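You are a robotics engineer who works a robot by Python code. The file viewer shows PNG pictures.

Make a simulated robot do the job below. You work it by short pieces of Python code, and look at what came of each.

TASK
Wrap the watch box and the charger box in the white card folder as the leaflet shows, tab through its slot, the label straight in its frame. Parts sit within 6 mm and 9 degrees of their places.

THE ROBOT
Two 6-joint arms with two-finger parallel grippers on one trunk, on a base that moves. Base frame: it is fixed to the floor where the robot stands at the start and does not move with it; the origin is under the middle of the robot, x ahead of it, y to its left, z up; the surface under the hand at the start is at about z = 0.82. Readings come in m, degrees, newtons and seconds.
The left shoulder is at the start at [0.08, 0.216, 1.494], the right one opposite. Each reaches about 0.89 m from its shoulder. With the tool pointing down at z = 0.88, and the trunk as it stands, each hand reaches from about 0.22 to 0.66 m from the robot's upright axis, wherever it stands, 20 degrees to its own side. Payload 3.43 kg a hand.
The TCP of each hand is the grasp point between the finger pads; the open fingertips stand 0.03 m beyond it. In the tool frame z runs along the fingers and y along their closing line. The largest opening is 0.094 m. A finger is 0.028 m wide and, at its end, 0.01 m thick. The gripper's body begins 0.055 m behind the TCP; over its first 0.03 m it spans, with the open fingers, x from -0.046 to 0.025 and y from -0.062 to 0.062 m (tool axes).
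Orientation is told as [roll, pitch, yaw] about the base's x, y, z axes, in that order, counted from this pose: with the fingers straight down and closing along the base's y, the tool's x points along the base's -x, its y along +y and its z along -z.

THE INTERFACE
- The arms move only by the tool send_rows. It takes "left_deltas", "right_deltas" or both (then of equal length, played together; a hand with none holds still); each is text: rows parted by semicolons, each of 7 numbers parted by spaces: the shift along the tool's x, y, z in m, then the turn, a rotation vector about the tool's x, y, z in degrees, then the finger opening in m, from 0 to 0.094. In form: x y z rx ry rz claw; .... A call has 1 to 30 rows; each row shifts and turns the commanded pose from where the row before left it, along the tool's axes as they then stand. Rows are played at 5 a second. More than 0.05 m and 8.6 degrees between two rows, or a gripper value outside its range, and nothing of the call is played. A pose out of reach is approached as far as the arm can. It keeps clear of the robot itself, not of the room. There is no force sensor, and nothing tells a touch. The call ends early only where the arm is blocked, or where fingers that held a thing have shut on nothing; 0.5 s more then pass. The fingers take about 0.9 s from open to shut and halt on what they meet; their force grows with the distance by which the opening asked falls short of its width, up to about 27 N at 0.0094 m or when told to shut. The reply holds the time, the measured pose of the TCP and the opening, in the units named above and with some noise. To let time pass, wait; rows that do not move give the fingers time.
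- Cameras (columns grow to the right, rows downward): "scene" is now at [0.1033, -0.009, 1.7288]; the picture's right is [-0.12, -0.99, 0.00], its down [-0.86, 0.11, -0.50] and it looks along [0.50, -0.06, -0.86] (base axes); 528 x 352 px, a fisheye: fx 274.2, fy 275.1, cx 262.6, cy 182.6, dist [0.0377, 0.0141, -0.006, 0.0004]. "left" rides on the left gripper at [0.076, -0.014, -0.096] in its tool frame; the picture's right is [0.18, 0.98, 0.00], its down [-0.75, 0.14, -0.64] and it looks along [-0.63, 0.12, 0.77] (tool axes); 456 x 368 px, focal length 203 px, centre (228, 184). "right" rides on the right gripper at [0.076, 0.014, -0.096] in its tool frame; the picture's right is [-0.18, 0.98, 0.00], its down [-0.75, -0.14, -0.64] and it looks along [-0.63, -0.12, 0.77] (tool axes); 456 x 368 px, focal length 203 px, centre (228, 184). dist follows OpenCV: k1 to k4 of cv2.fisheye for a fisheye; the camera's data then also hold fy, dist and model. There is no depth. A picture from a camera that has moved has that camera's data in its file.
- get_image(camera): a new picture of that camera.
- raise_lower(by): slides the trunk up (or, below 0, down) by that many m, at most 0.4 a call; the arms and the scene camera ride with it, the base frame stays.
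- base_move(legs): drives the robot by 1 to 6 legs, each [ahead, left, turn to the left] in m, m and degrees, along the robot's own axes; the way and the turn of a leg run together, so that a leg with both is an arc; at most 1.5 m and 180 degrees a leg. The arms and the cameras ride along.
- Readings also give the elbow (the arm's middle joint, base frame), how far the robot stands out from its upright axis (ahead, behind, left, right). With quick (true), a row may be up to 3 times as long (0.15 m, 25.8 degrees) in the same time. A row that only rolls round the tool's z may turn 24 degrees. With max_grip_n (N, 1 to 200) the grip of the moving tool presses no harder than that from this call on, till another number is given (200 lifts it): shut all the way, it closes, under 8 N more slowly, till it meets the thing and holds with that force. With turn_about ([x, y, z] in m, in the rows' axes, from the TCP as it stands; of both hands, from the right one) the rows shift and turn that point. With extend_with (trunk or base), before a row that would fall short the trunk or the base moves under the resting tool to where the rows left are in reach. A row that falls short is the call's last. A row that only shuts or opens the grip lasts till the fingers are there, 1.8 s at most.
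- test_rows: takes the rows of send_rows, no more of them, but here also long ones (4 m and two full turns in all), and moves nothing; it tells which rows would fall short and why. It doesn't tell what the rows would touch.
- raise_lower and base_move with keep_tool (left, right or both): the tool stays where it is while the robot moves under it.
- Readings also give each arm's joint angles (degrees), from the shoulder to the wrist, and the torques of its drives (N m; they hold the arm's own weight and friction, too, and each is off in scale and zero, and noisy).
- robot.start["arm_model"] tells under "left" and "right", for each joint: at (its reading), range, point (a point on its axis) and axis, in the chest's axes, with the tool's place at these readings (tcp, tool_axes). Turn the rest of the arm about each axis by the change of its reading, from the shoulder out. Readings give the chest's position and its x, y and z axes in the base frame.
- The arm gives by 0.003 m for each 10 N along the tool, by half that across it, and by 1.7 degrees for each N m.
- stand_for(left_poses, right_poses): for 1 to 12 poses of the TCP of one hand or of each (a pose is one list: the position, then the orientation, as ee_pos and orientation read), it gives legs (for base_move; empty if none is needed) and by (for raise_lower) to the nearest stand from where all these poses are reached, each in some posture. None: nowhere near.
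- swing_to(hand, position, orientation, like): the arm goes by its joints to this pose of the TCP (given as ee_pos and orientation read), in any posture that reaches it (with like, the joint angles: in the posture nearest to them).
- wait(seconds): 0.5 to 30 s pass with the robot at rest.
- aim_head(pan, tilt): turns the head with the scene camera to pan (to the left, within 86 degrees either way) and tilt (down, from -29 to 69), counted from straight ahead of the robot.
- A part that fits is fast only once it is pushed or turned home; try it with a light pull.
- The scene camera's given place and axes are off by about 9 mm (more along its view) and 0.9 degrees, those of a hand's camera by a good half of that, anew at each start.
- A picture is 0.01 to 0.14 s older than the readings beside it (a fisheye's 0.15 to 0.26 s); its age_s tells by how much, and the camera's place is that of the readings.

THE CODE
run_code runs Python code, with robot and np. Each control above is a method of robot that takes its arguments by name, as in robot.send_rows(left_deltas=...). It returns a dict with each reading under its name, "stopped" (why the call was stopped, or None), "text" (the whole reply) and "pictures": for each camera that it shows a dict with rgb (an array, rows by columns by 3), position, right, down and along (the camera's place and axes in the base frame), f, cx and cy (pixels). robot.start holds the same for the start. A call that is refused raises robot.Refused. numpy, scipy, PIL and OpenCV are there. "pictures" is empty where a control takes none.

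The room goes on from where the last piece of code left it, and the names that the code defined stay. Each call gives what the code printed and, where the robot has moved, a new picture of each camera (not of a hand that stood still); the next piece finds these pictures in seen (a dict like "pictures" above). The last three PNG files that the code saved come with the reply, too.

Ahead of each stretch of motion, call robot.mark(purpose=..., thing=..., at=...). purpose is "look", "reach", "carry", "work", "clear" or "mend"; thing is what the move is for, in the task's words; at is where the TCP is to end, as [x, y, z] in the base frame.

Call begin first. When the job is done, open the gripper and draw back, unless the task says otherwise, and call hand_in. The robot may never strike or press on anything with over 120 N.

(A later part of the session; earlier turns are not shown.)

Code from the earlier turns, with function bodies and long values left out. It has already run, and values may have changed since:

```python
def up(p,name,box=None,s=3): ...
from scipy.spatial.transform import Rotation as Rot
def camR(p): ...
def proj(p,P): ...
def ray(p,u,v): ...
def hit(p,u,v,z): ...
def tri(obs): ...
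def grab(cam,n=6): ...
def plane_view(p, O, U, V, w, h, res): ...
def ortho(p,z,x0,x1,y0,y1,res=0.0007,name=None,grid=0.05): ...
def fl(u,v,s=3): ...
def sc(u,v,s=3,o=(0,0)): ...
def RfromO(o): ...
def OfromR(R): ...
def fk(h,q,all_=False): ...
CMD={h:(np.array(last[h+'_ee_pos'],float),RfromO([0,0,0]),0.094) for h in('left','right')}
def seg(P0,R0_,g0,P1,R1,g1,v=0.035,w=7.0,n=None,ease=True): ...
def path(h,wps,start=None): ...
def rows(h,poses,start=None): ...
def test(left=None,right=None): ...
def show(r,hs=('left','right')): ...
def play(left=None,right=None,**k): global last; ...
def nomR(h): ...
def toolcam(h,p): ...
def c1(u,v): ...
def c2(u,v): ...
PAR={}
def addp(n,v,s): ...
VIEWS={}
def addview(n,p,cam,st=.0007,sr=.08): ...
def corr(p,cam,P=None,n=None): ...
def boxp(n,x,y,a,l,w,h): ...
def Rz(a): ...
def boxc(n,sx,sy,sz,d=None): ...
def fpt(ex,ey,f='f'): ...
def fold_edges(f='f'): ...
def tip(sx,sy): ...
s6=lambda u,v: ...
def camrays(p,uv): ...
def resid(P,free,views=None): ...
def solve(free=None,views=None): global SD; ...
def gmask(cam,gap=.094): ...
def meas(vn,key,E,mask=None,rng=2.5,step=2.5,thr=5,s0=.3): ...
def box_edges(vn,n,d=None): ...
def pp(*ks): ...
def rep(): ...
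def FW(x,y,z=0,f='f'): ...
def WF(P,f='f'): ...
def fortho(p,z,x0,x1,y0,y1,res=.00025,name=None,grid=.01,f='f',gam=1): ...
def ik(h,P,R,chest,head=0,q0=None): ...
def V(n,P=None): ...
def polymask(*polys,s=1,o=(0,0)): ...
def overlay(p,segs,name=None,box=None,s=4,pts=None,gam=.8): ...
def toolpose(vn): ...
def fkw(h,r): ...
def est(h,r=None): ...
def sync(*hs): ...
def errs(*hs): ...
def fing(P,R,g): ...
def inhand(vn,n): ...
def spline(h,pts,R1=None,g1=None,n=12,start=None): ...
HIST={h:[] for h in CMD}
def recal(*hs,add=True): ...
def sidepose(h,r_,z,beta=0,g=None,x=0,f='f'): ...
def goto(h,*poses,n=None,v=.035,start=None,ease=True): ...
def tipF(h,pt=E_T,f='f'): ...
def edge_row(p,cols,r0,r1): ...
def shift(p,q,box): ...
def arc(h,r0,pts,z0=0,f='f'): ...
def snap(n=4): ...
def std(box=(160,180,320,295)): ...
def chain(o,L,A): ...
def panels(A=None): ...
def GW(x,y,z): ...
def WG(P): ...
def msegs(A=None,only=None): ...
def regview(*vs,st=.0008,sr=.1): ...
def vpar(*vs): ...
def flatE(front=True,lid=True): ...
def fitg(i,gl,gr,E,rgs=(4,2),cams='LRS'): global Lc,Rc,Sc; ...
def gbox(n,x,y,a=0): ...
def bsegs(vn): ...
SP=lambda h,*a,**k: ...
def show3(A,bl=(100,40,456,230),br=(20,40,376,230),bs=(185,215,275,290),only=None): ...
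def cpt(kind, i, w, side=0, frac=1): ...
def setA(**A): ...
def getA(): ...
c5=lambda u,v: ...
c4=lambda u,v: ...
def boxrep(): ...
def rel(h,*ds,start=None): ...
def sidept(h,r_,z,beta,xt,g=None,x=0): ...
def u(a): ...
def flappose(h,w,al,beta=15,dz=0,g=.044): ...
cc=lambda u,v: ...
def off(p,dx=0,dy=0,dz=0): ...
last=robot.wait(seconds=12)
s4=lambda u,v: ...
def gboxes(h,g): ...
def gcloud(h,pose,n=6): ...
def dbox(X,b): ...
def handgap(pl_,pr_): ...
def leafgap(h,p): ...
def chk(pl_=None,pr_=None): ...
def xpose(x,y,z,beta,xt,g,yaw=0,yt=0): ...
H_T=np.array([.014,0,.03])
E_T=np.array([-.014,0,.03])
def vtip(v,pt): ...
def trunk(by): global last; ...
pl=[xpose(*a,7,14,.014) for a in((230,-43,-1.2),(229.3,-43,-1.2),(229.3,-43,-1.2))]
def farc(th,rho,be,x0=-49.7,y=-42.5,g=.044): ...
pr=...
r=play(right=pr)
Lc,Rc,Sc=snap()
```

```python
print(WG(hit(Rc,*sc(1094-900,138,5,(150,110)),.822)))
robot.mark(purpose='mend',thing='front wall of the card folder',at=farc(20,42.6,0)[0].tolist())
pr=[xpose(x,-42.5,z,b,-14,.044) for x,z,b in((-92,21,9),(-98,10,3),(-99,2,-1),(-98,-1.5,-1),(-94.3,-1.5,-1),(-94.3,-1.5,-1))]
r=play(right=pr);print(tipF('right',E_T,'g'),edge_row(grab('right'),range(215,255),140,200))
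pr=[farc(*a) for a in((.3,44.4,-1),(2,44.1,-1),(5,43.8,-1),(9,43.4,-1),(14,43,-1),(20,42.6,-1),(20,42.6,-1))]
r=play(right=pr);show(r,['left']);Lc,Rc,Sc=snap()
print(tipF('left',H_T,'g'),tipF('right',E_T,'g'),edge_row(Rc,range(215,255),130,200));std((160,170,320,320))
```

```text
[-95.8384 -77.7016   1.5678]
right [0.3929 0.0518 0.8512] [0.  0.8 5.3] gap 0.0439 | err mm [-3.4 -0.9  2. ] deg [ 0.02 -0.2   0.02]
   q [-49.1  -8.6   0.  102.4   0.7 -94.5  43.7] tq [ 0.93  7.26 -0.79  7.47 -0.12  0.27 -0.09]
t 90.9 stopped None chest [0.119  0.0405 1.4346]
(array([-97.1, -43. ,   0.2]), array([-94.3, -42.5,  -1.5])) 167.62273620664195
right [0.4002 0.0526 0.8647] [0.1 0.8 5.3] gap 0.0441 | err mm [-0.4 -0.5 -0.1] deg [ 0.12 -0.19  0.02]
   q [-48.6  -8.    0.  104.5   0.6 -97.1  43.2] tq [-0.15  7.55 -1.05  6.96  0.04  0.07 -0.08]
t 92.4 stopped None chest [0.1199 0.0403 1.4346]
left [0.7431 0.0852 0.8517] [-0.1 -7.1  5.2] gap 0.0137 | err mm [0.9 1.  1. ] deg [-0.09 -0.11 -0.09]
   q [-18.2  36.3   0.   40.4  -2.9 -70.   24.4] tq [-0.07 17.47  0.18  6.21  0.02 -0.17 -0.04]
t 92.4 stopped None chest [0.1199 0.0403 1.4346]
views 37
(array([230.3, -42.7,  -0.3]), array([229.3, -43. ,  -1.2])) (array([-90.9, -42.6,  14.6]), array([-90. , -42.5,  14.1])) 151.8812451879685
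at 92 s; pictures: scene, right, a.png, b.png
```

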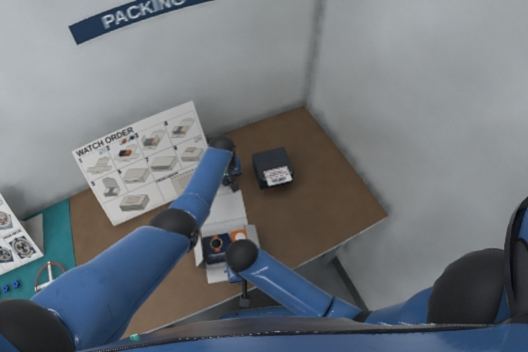

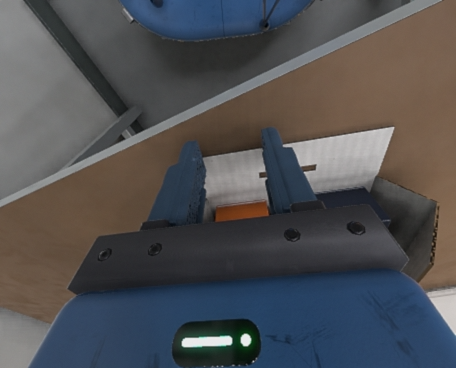

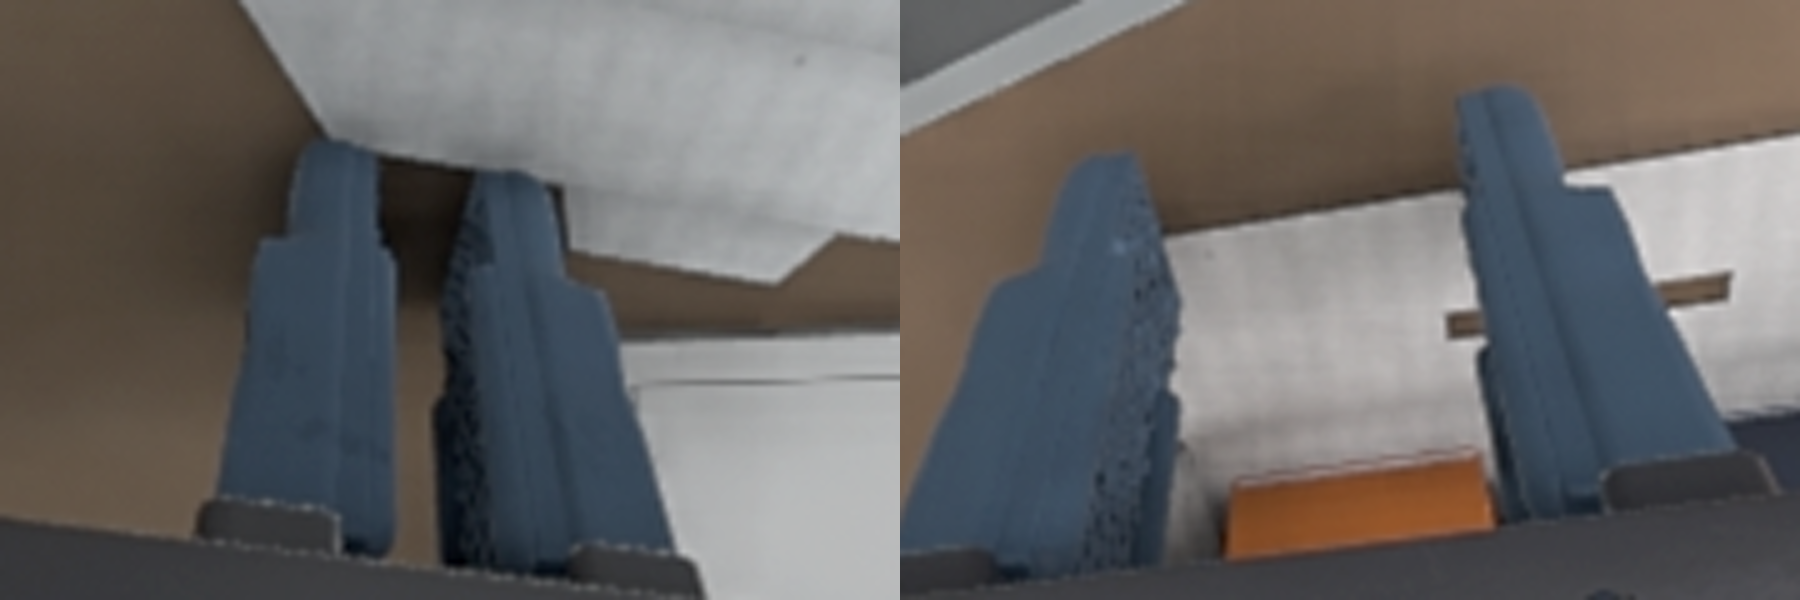

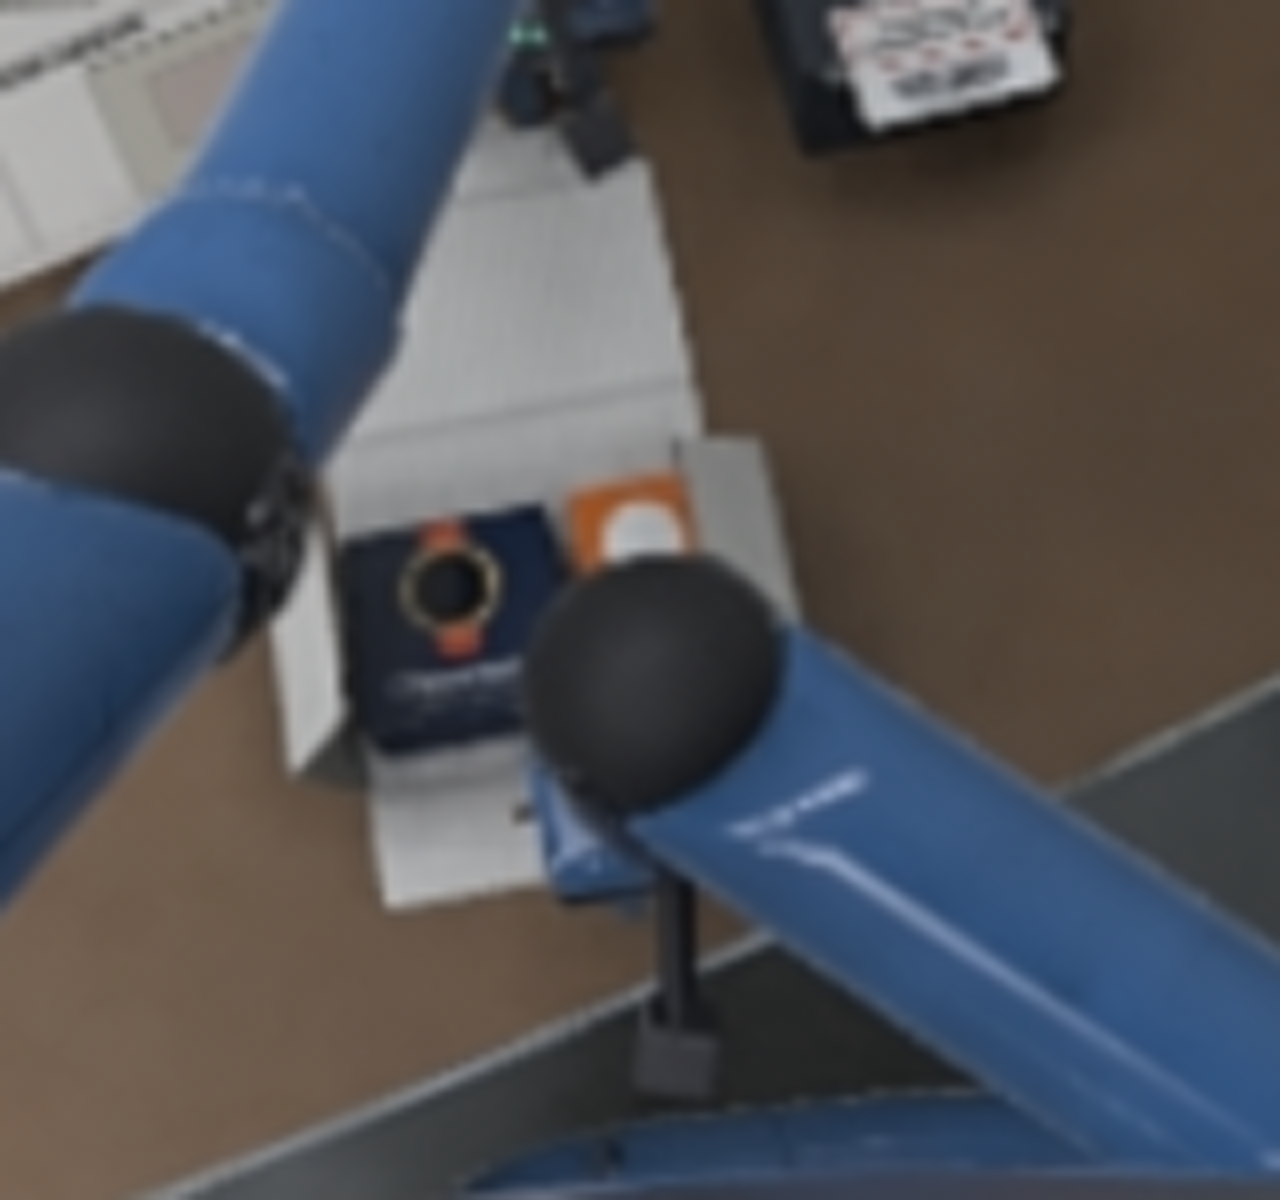

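```python
pr=[xpose(x,-42.5,z,b,-14,.044) for x,z,b in((-98,7,-1),(-98.5,-1,-1),(-97,-3,-1),(-93.8,-2.8,-1),(-93.8,-2.8,-1))]
r=play(right=pr);show(r,['left']);Lc,Rc,Sc=snap()
print(tipF('left',H_T,'g'),tipF('right',E_T,'g'),edge_row(Rc,range(215,255),130,200));std((160,170,320,320))
```

```text
right [0.393  0.0526 0.8509] [0.  0.9 5.2] gap 0.0439 | err mm [-3.8 -0.2  3. ] deg [ 0.01 -0.1  -0.08]
   q [-49.1  -8.5   0.  102.4   0.7 -94.6  43.7] tq [ 2.08  7.82 -0.95  5.41 -0.68  1.23 -0.17]
t 93.8 stopped None chest [0.1183 0.0403 1.4353]
left [0.7405 0.0857 0.8522] [-0.1 -7.1  5.2] gap 0.0137 | err mm [-1.7  1.5  1.5] deg [-0.09 -0.11 -0.09]
   q [-18.2  36.3   0.   40.3  -2.8 -69.9  24.4] tq [ 0.41 18.25  0.25  7.01 -0.09  0.15 -0.07]
t 93.8 stopped None chest [0.1183 0.0403 1.4353]
views 38
(array([229.2, -42.4,   0.3]), array([229.3, -43. ,  -1.2])) (array([-97.7, -43.1,   0.6]), array([-93.8, -42.5,  -2.8])) 167.66587918456588
at 94 s; pictures: scene, right, a.png, b.png
```

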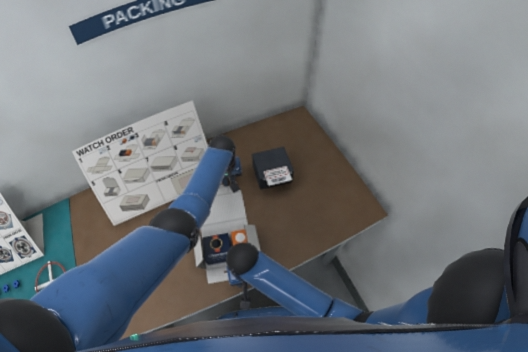

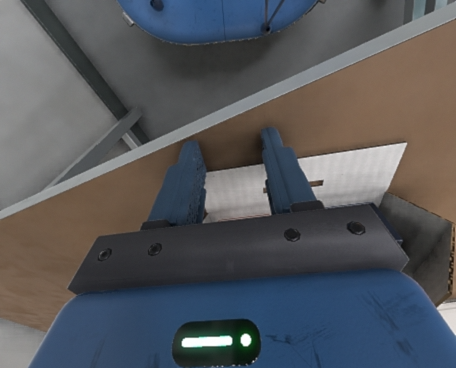

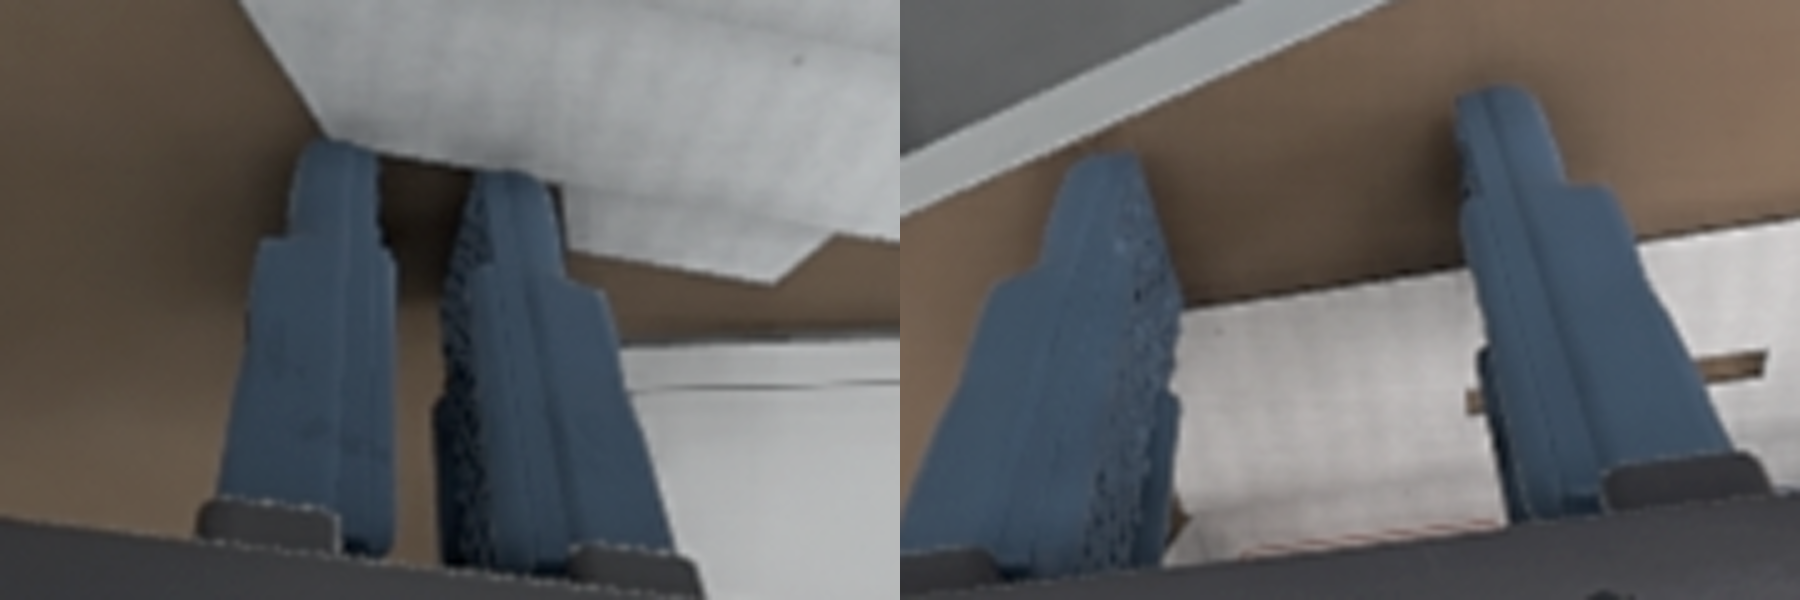

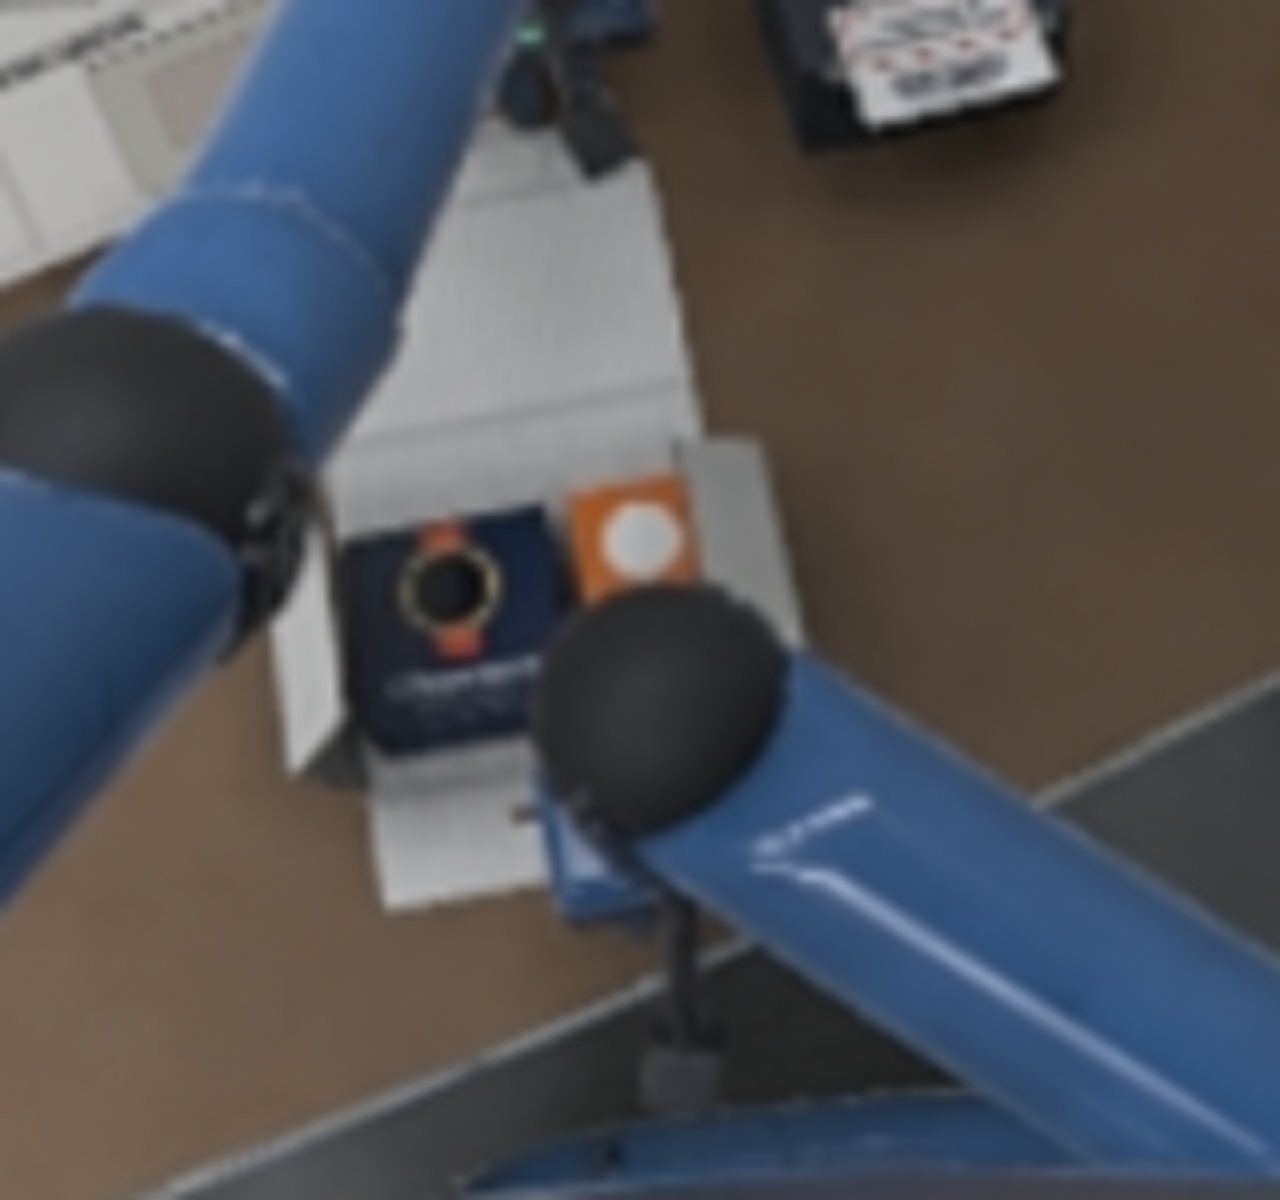

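```python
robot.mark(purpose='work',thing='back wall and lid of the card folder',at=xpose(217,-43,54,3,14,.014)[0].tolist())
pl=[xpose(*a,7,14,.014) for a in((229.3,-43,-3),(227,-43,-2.8),(227,-43,-2.8))];pr=[xpose(-93.8,-42.5,z,-1,-14,.044) for z in(-2.5,-2.2)]
r=play(pl,pr);Lc,Rc,Sc=snap()
print(tipF('left',H_T,'g'),tipF('right',E_T,'g'),edge_row(Rc,range(215,255),130,200));std((160,170,320,320))
```

```text
left [0.7403 0.0855 0.8521] [-0.1 -7.3  5.1] gap 0.0137 | err mm [0.4 1.5 3. ] deg [-0.07 -0.31 -0.19]
   q [-18.3  35.9   0.   41.   -3.1 -70.1  24.5] tq [-1.08 15.4   0.16  5.01  0.26 -0.63  0.04]
right [0.3931 0.0528 0.8509] [0.1 1.1 5.3] gap 0.0434 | err mm [-3.7  0.   2.4] deg [0.09 0.11 0.02]
   q [-49.2  -8.5   0.  102.3   0.8 -94.7  43.9] tq [ 1.26  8.95 -0.81  6.03 -0.31  1.78 -0.15]
t 94.6 stopped None chest [0.1188 0.0407 1.4342]
views 39
(array([228.7, -42. ,   0. ]), array([227. , -43. ,  -2.8])) (array([-98. , -42.8,  -0. ]), array([-93.8, -42.5,  -2.2])) 167.61406382642275
at 95 s; pictures: scene, a.png, b.png
```

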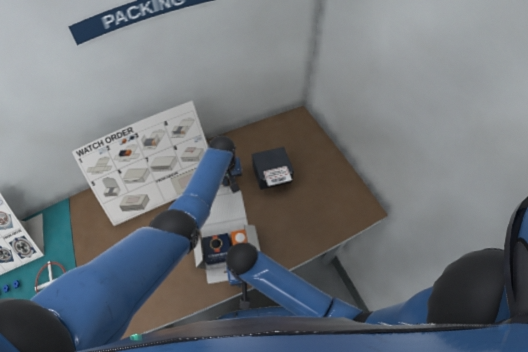

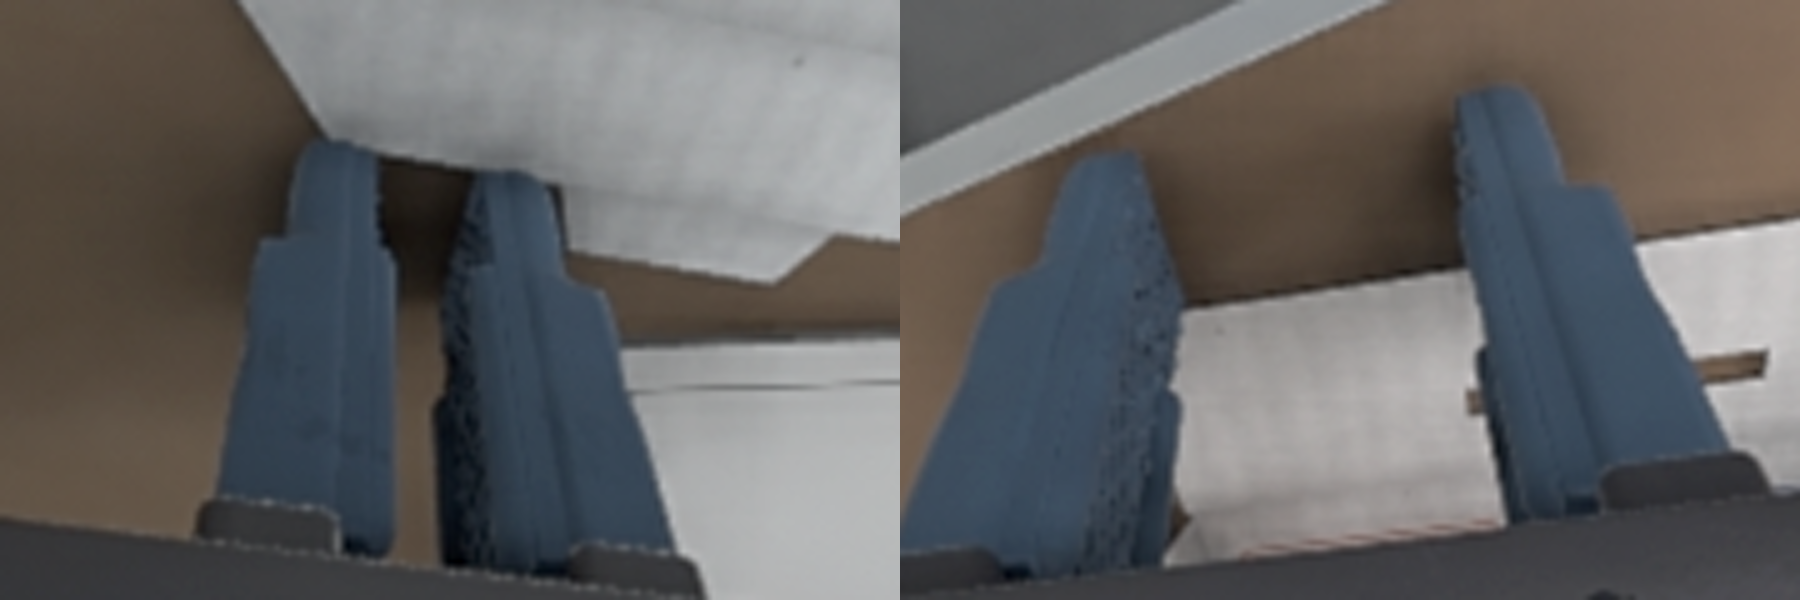

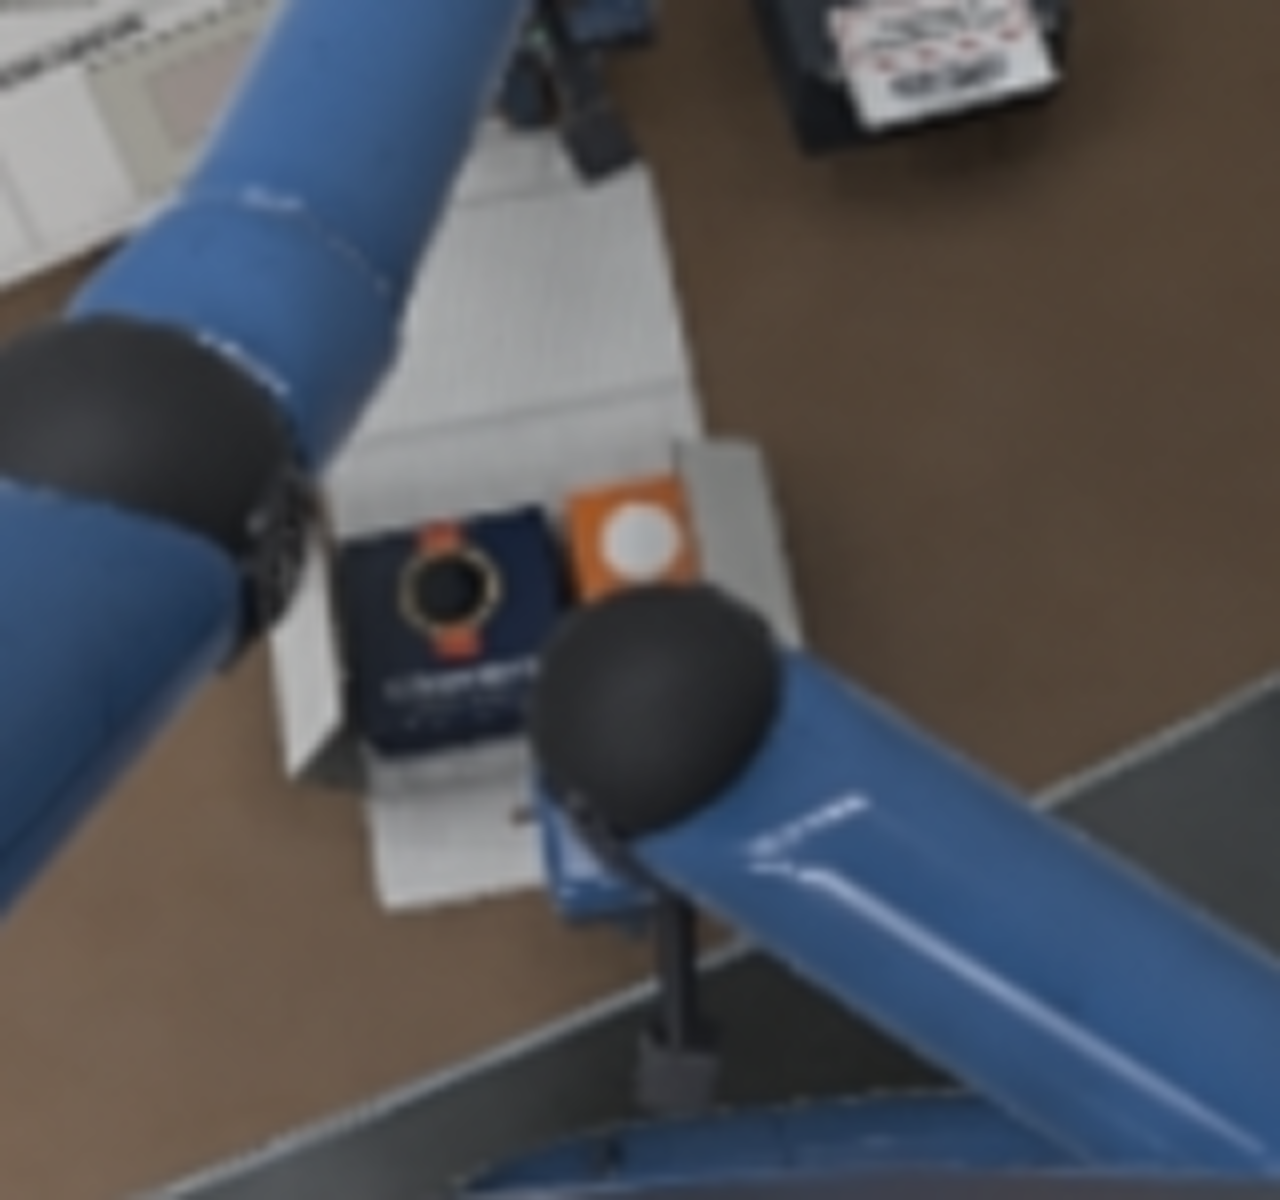

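```python
def barc(th,rho,be,x0=50,y=-43,g=.014):
    p=rho*u(th);return xpose(x0+p[0],y,p[1],be,14,g)
pl=[barc(t,p,7) for t,p in((-.5,176.2),(.2,175.7),(1.2,175.3),(2.5,175),(4.5,174.7),(7,174.4),(10,174.1),(13,173.8),(16,173.5),(16,173.5))]
r=play(pl);show(r,['right']);Lc,Rc,Sc=snap()
print(tipF('left',H_T,'g'),tipF('right',E_T,'g'),edge_row(Rc,range(215,255),130,200));std((160,170,320,320))
```

```text
left [0.7311 0.0846 0.9044] [-0.1 -7.8  5.1] gap 0.0137 | err mm [1.4 1.5 4.7] deg [-0.03 -0.81 -0.19]
   q [-18.8  30.3   0.   60.4  -3.1 -83.5  24.3] tq [-0.86 12.42  0.21  5.    0.56 -1.49 -0.07]
t 96.9 stopped None chest [0.1192 0.0408 1.4342]
right [0.3931 0.0528 0.851 ] [0.1 1.1 5.3] gap 0.0434 | err mm [-3.7  0.   2.5] deg [0.09 0.11 0.02]
   q [-49.2  -8.5   0.  102.3   0.8 -94.7  43.9] tq [ 1.01  8.92 -1.05  6.1  -0.54  1.79 -0.09]
t 96.9 stopped None chest [0.1192 0.0408 1.4342]
views 40
(array([219.3, -42.4,  52.4]), array([216.8, -43. ,  47.8])) (array([-98. , -42.1,   0.2]), array([-93.8, -42.5,  -2.2])) 167.47711740642941
at 97 s; pictures: scene, left, a.png, b.png
```

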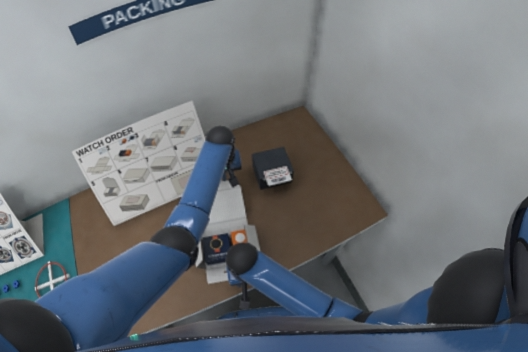

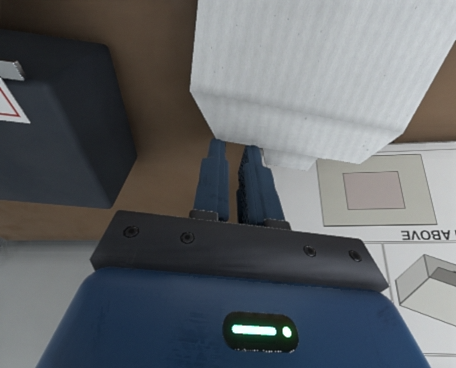

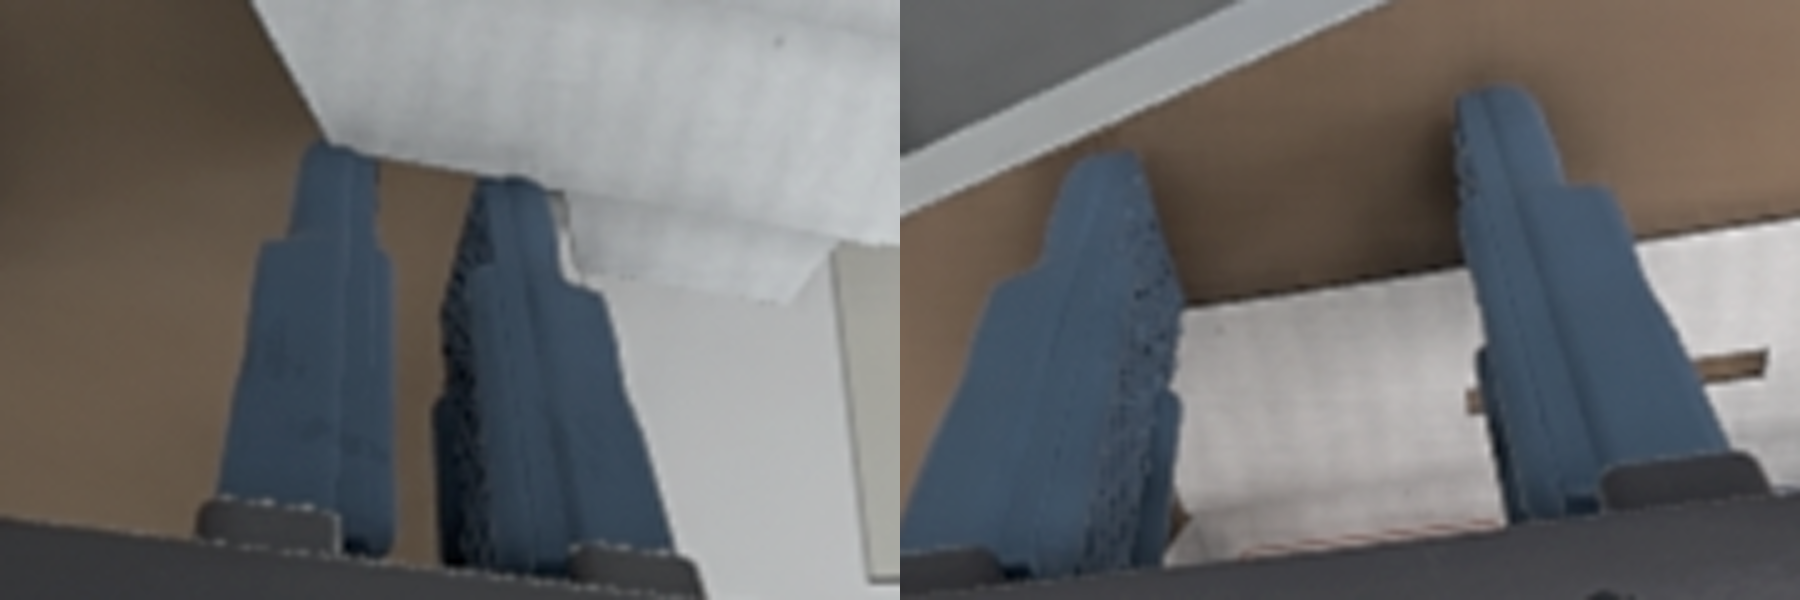

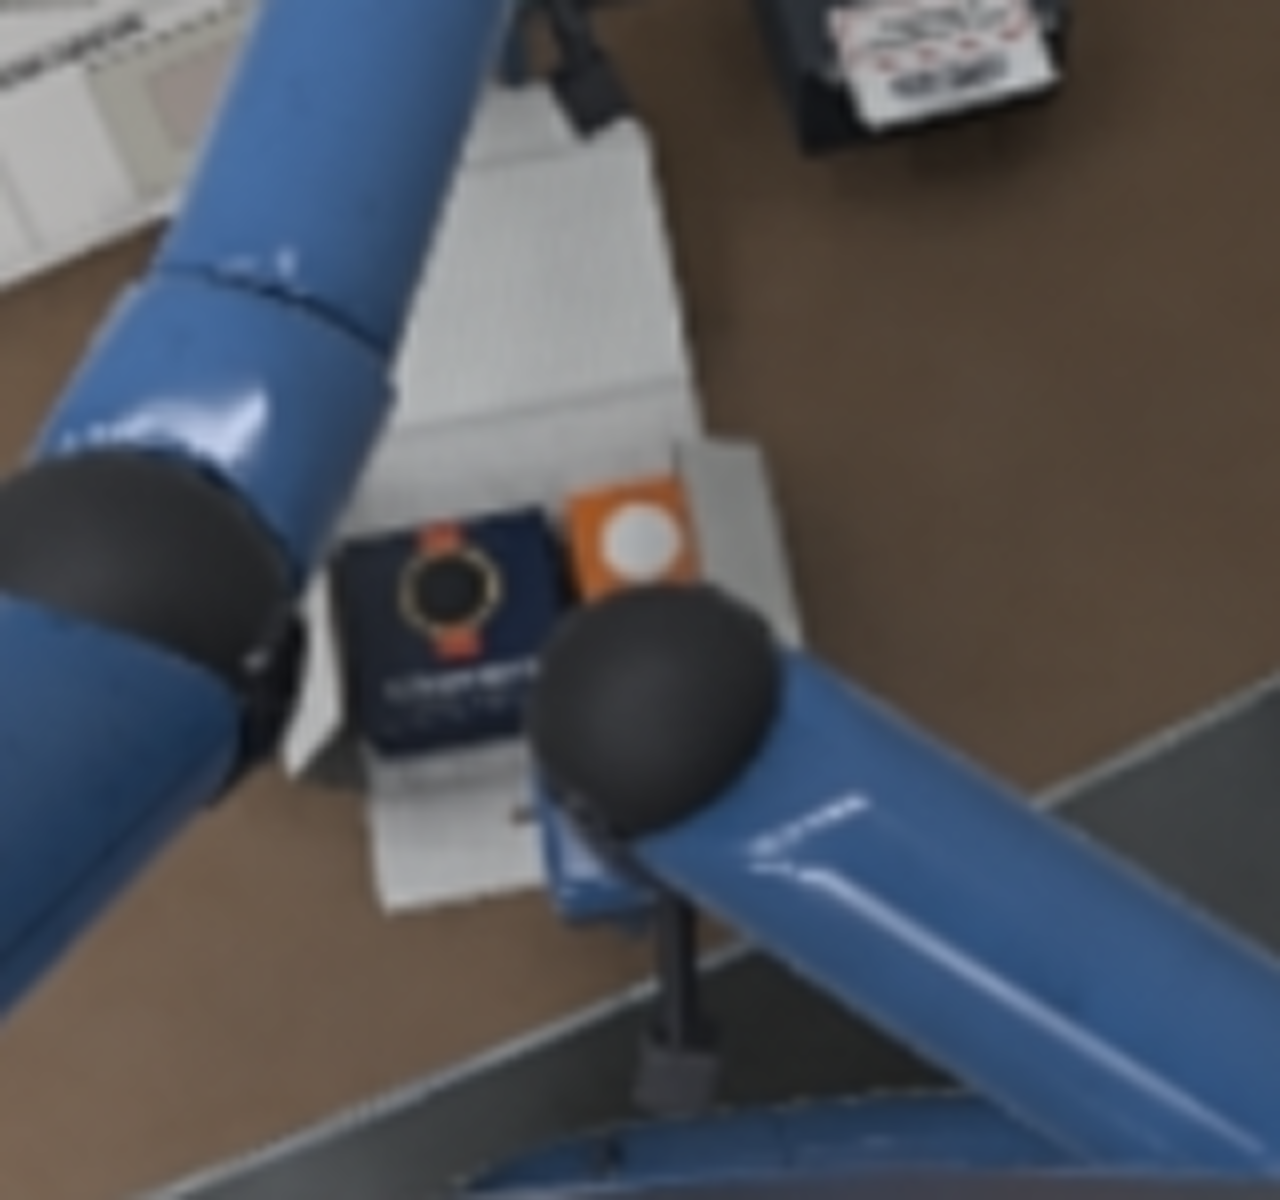

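```python
robot.mark(purpose='work',thing='front wall of the card folder',at=xpose(-52.5,-42,37,15,-14,.044)[0].tolist())
pr=[farc(*a,x0=-48.7) for a in((-1,44.9,-1),(1,44.6,-1),(4,44.2,-1),(8,43.8,-1),(13,43.4,-1),(19,43,-1),(25,42.7,-1),(25,42.7,-1))]
r=play(right=pr);show(r,['left']);Lc,Rc,Sc=snap()
print(tipF('left',H_T,'g'),tipF('right',E_T,'g'),edge_row(Rc,range(215,255),130,200));std((160,170,320,320))
```

```text
right [0.401  0.052  0.8688] [0.  0.8 5.3] gap 0.044 | err mm [-1.8 -1.4  0.5] deg [ 0.02 -0.2   0.02]
   q [-48.2  -7.8   0.  105.1   0.6 -97.8  42.8] tq [ 0.58  6.96 -1.02  6.81  0.03  0.04 -0.08]
t 98.5 stopped None chest [0.1194 0.0395 1.4341]
left [0.7288 0.0851 0.9006] [-0.1 -7.   5.1] gap 0.0137 | err mm [-0.9  2.   0.9] deg [-0.1  -0.01 -0.19]
   q [-18.8  30.2   0.   60.2  -2.8 -84.   24.3] tq [ 0.45 18.22  0.29  7.22 -0.08  0.24 -0.07]
t 98.5 stopped None chest [0.1194 0.0395 1.4341]
views 41
(array([215.2, -41.9,  49.7]), array([216.8, -43. ,  47.8])) (array([-88.9, -43.3,  18.6]), array([-87.7, -42.5,  17.6])) 142.45292713936038
at 99 s; pictures: scene, right, left, a.png, b.png
```

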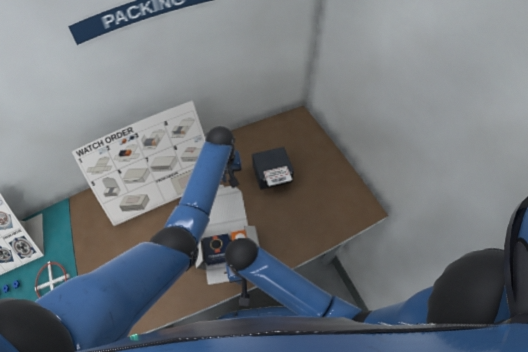

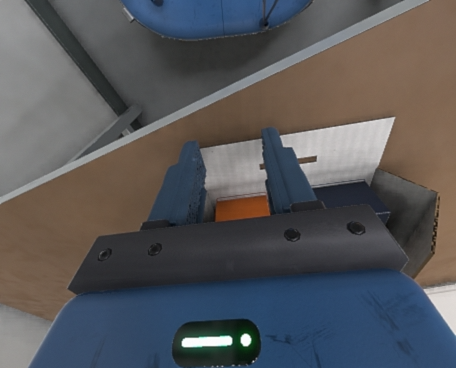

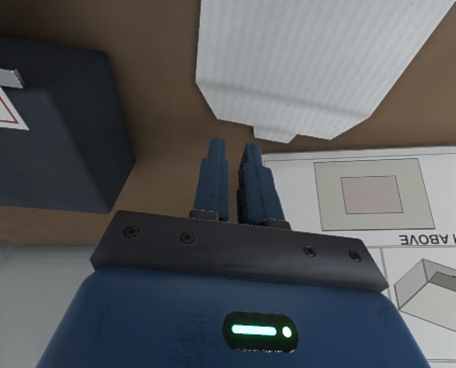

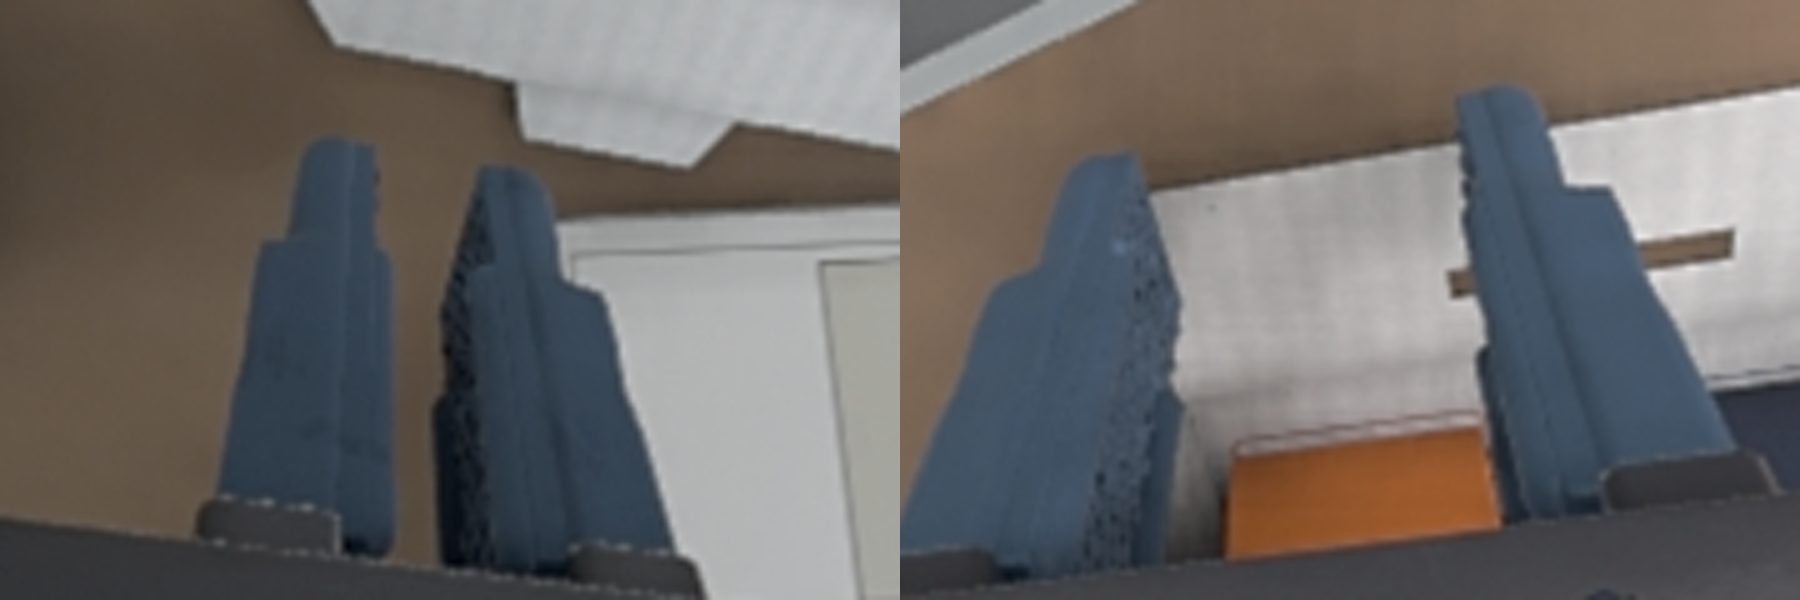

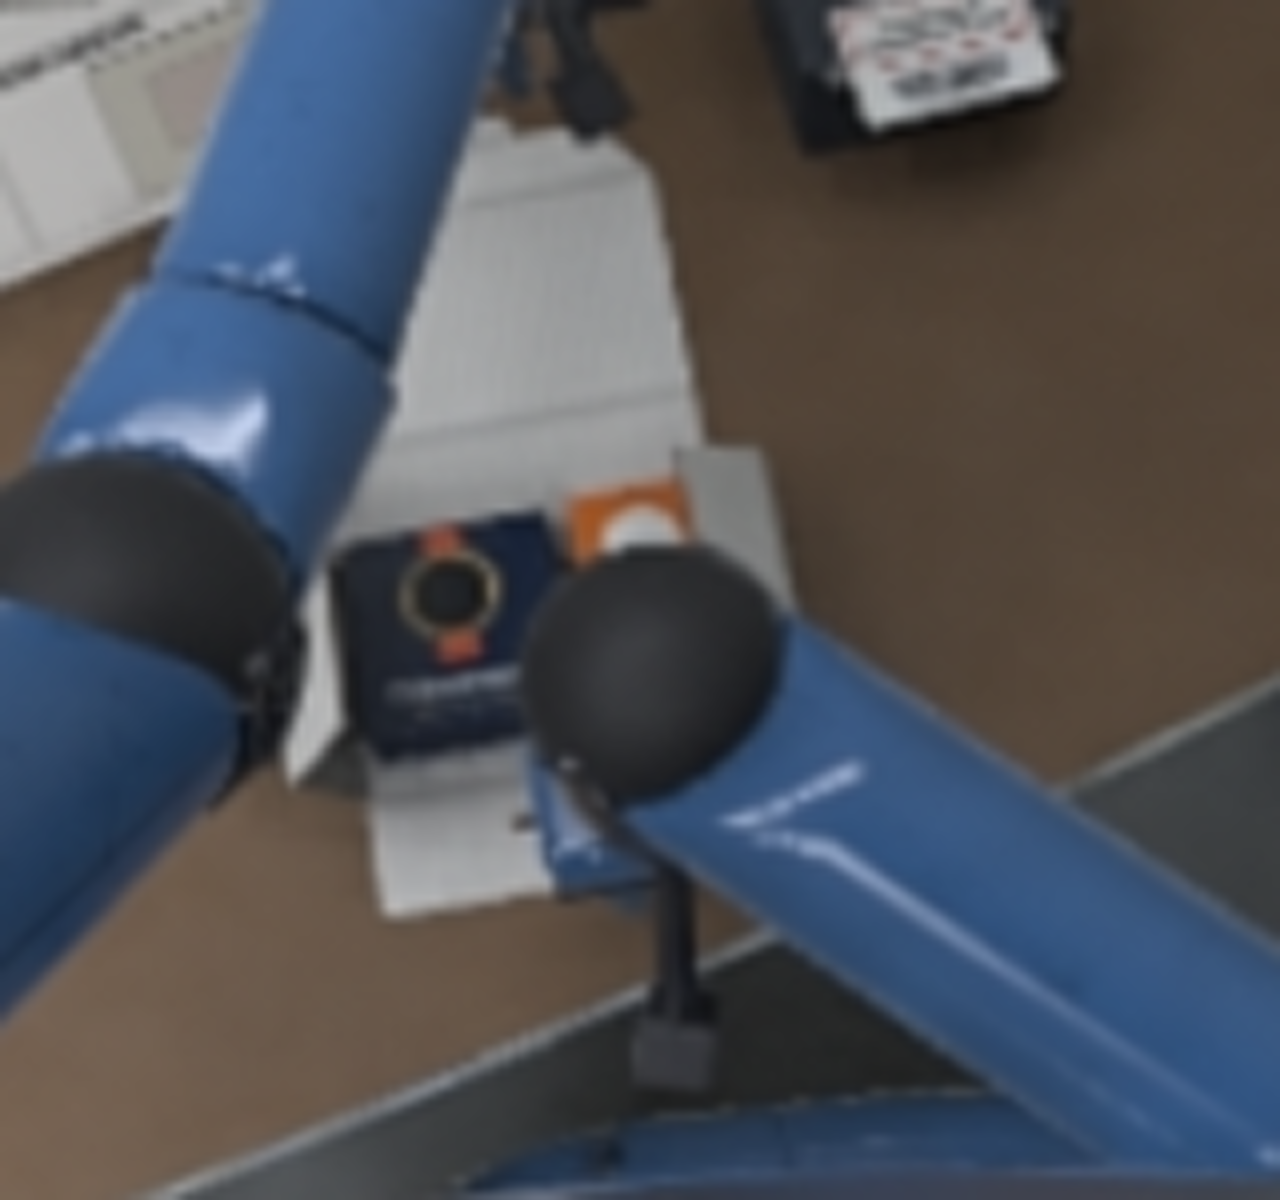

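```python
c=GW(-4.5,0,0);PAR['gx'],PAR['gy']=c[:2]
fitg(41,.014,.044,flatE(),cams='LR');gbox('U',3,30);gbox('K',4.5,-46)
def fitboxes(v,g,rgs=(3,2)):
    for rg in rgs:
        for n,d in(('U','W'),('K','C')): meas(v,n,box_edges(v,n,d),gmask(VIEWS[v][1],g),rg)
        solve(['Kx','Ky','Ka','Ux','Uy','Ua'],[v])
    boxrep()
fitboxes('R41',.044)
overlay(Rc,bsegs('R41')+msegs(),'a.png',(0,0,456,230),4)
def findedge(p,col,r0,r1):
    pr=p['rgb'][r0:r1,col].astype(float);d=pr[:,0]-pr[:,2];g=np.diff(d);i=np.argmax(g);return r0+i+.5
for col in(40,120,240,330,400):
    r0=int(205-.47*col);v=findedge(Rc,col,max(r0-15,0),r0+20);print(col,v,WG(hit(Rc,col,v,PAR['zt'])).round(1))
def rollpose(x,y,z,roll,g,yt,beta=0,xt=0):
    # left hand, closing line along the folder's x; roll>0 leans the wrist towards the robot; point (xt,yt) of the fingertip plane is put at x,y,z
    R=Rz(PAR['ga'])@Rot.from_euler('y',-roll,degrees=True).as_matrix()@RfromO([0,-beta,-90]);return (GW(x,y,z)-R@[xt/1000,yt/1000,.03],R,g)
for dx in(0,.02,.04,.06,.08):
    print('rel dx',dx);test(left=[xpose(100,60,120,7,14,.03),off(rollpose(-34,25,55,42,.03,15),dx*1000)],right=[xpose(-90,-200,100,0,0,.03),xpose(60,-200,100,0,0,.03)])
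    test(right=[off(xpose(-102,-15,-8,25,-14,.03),dx*1000)])
```

```text
cost 10.7 n 209
cost 9.7 n 211
folder vs first [ 0.8573 10.6508  0.    ] 5.065531191174687
cost 1.3 n 129
cost 1.2 n 129
U [ 3.1 30.5 -0.4] 0.3
K [  5.1 -45.2  -0.4] 0.37
40 184.5 [ -84.7 -233.8    0. ]
120 146.5 [-109.1 -135.8    0. ]
240 89.5 [-135.2  -31.     0. ]
330 46.5 [-149.6   26.5    0. ]
400 13.5 [-158.5   63.     0. ]
rel dx 0
every row is in reach
right hand would fall short: row 1 (row 1: the arm would meet the robot's body; short by 0.02 m and 10.0 degrees; no clear posture reaches the last pose from here; it does with the base 0.0 m ahead and 0.1 to the left; it does with the tool turned by [-1.0, 15.0, 0.0] degrees about the base axes; with extend_with the robot looks for a place from which the rows are in reach)
rel dx 0.02
every row is in reach
right hand would fall short: row 1 (row 1: the arm would meet the robot's body; short by 0.012 m and 7.0 degrees; no clear posture reaches the last pose from here; it does with the base 0.0 m ahead and 0.1 to the left; it does with the tool turned by [-1.0, 15.0, 0.0] degrees about the base axes; with extend_with the robot looks for a place from which the rows are in reach)
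rel dx 0.04
every row is in reach
right hand would fall short: row 1 (row 1: the arm would meet the robot's body; short by 0.004 m and 2.0 degrees; no clear posture reaches the last pose from here; it does with the base 0.0 m ahead and 0.1 to the left; it does with the tool turned by [-1.0, 15.0, 0.0] degrees about the base axes; with extend_with the robot looks for a place from which the rows are in reach)
rel dx 0.06
every row is in reach
every row is in reach
rel dx 0.08
every row is in reach
every row is in reach
at 99 s; pictures: scene, a.png
```

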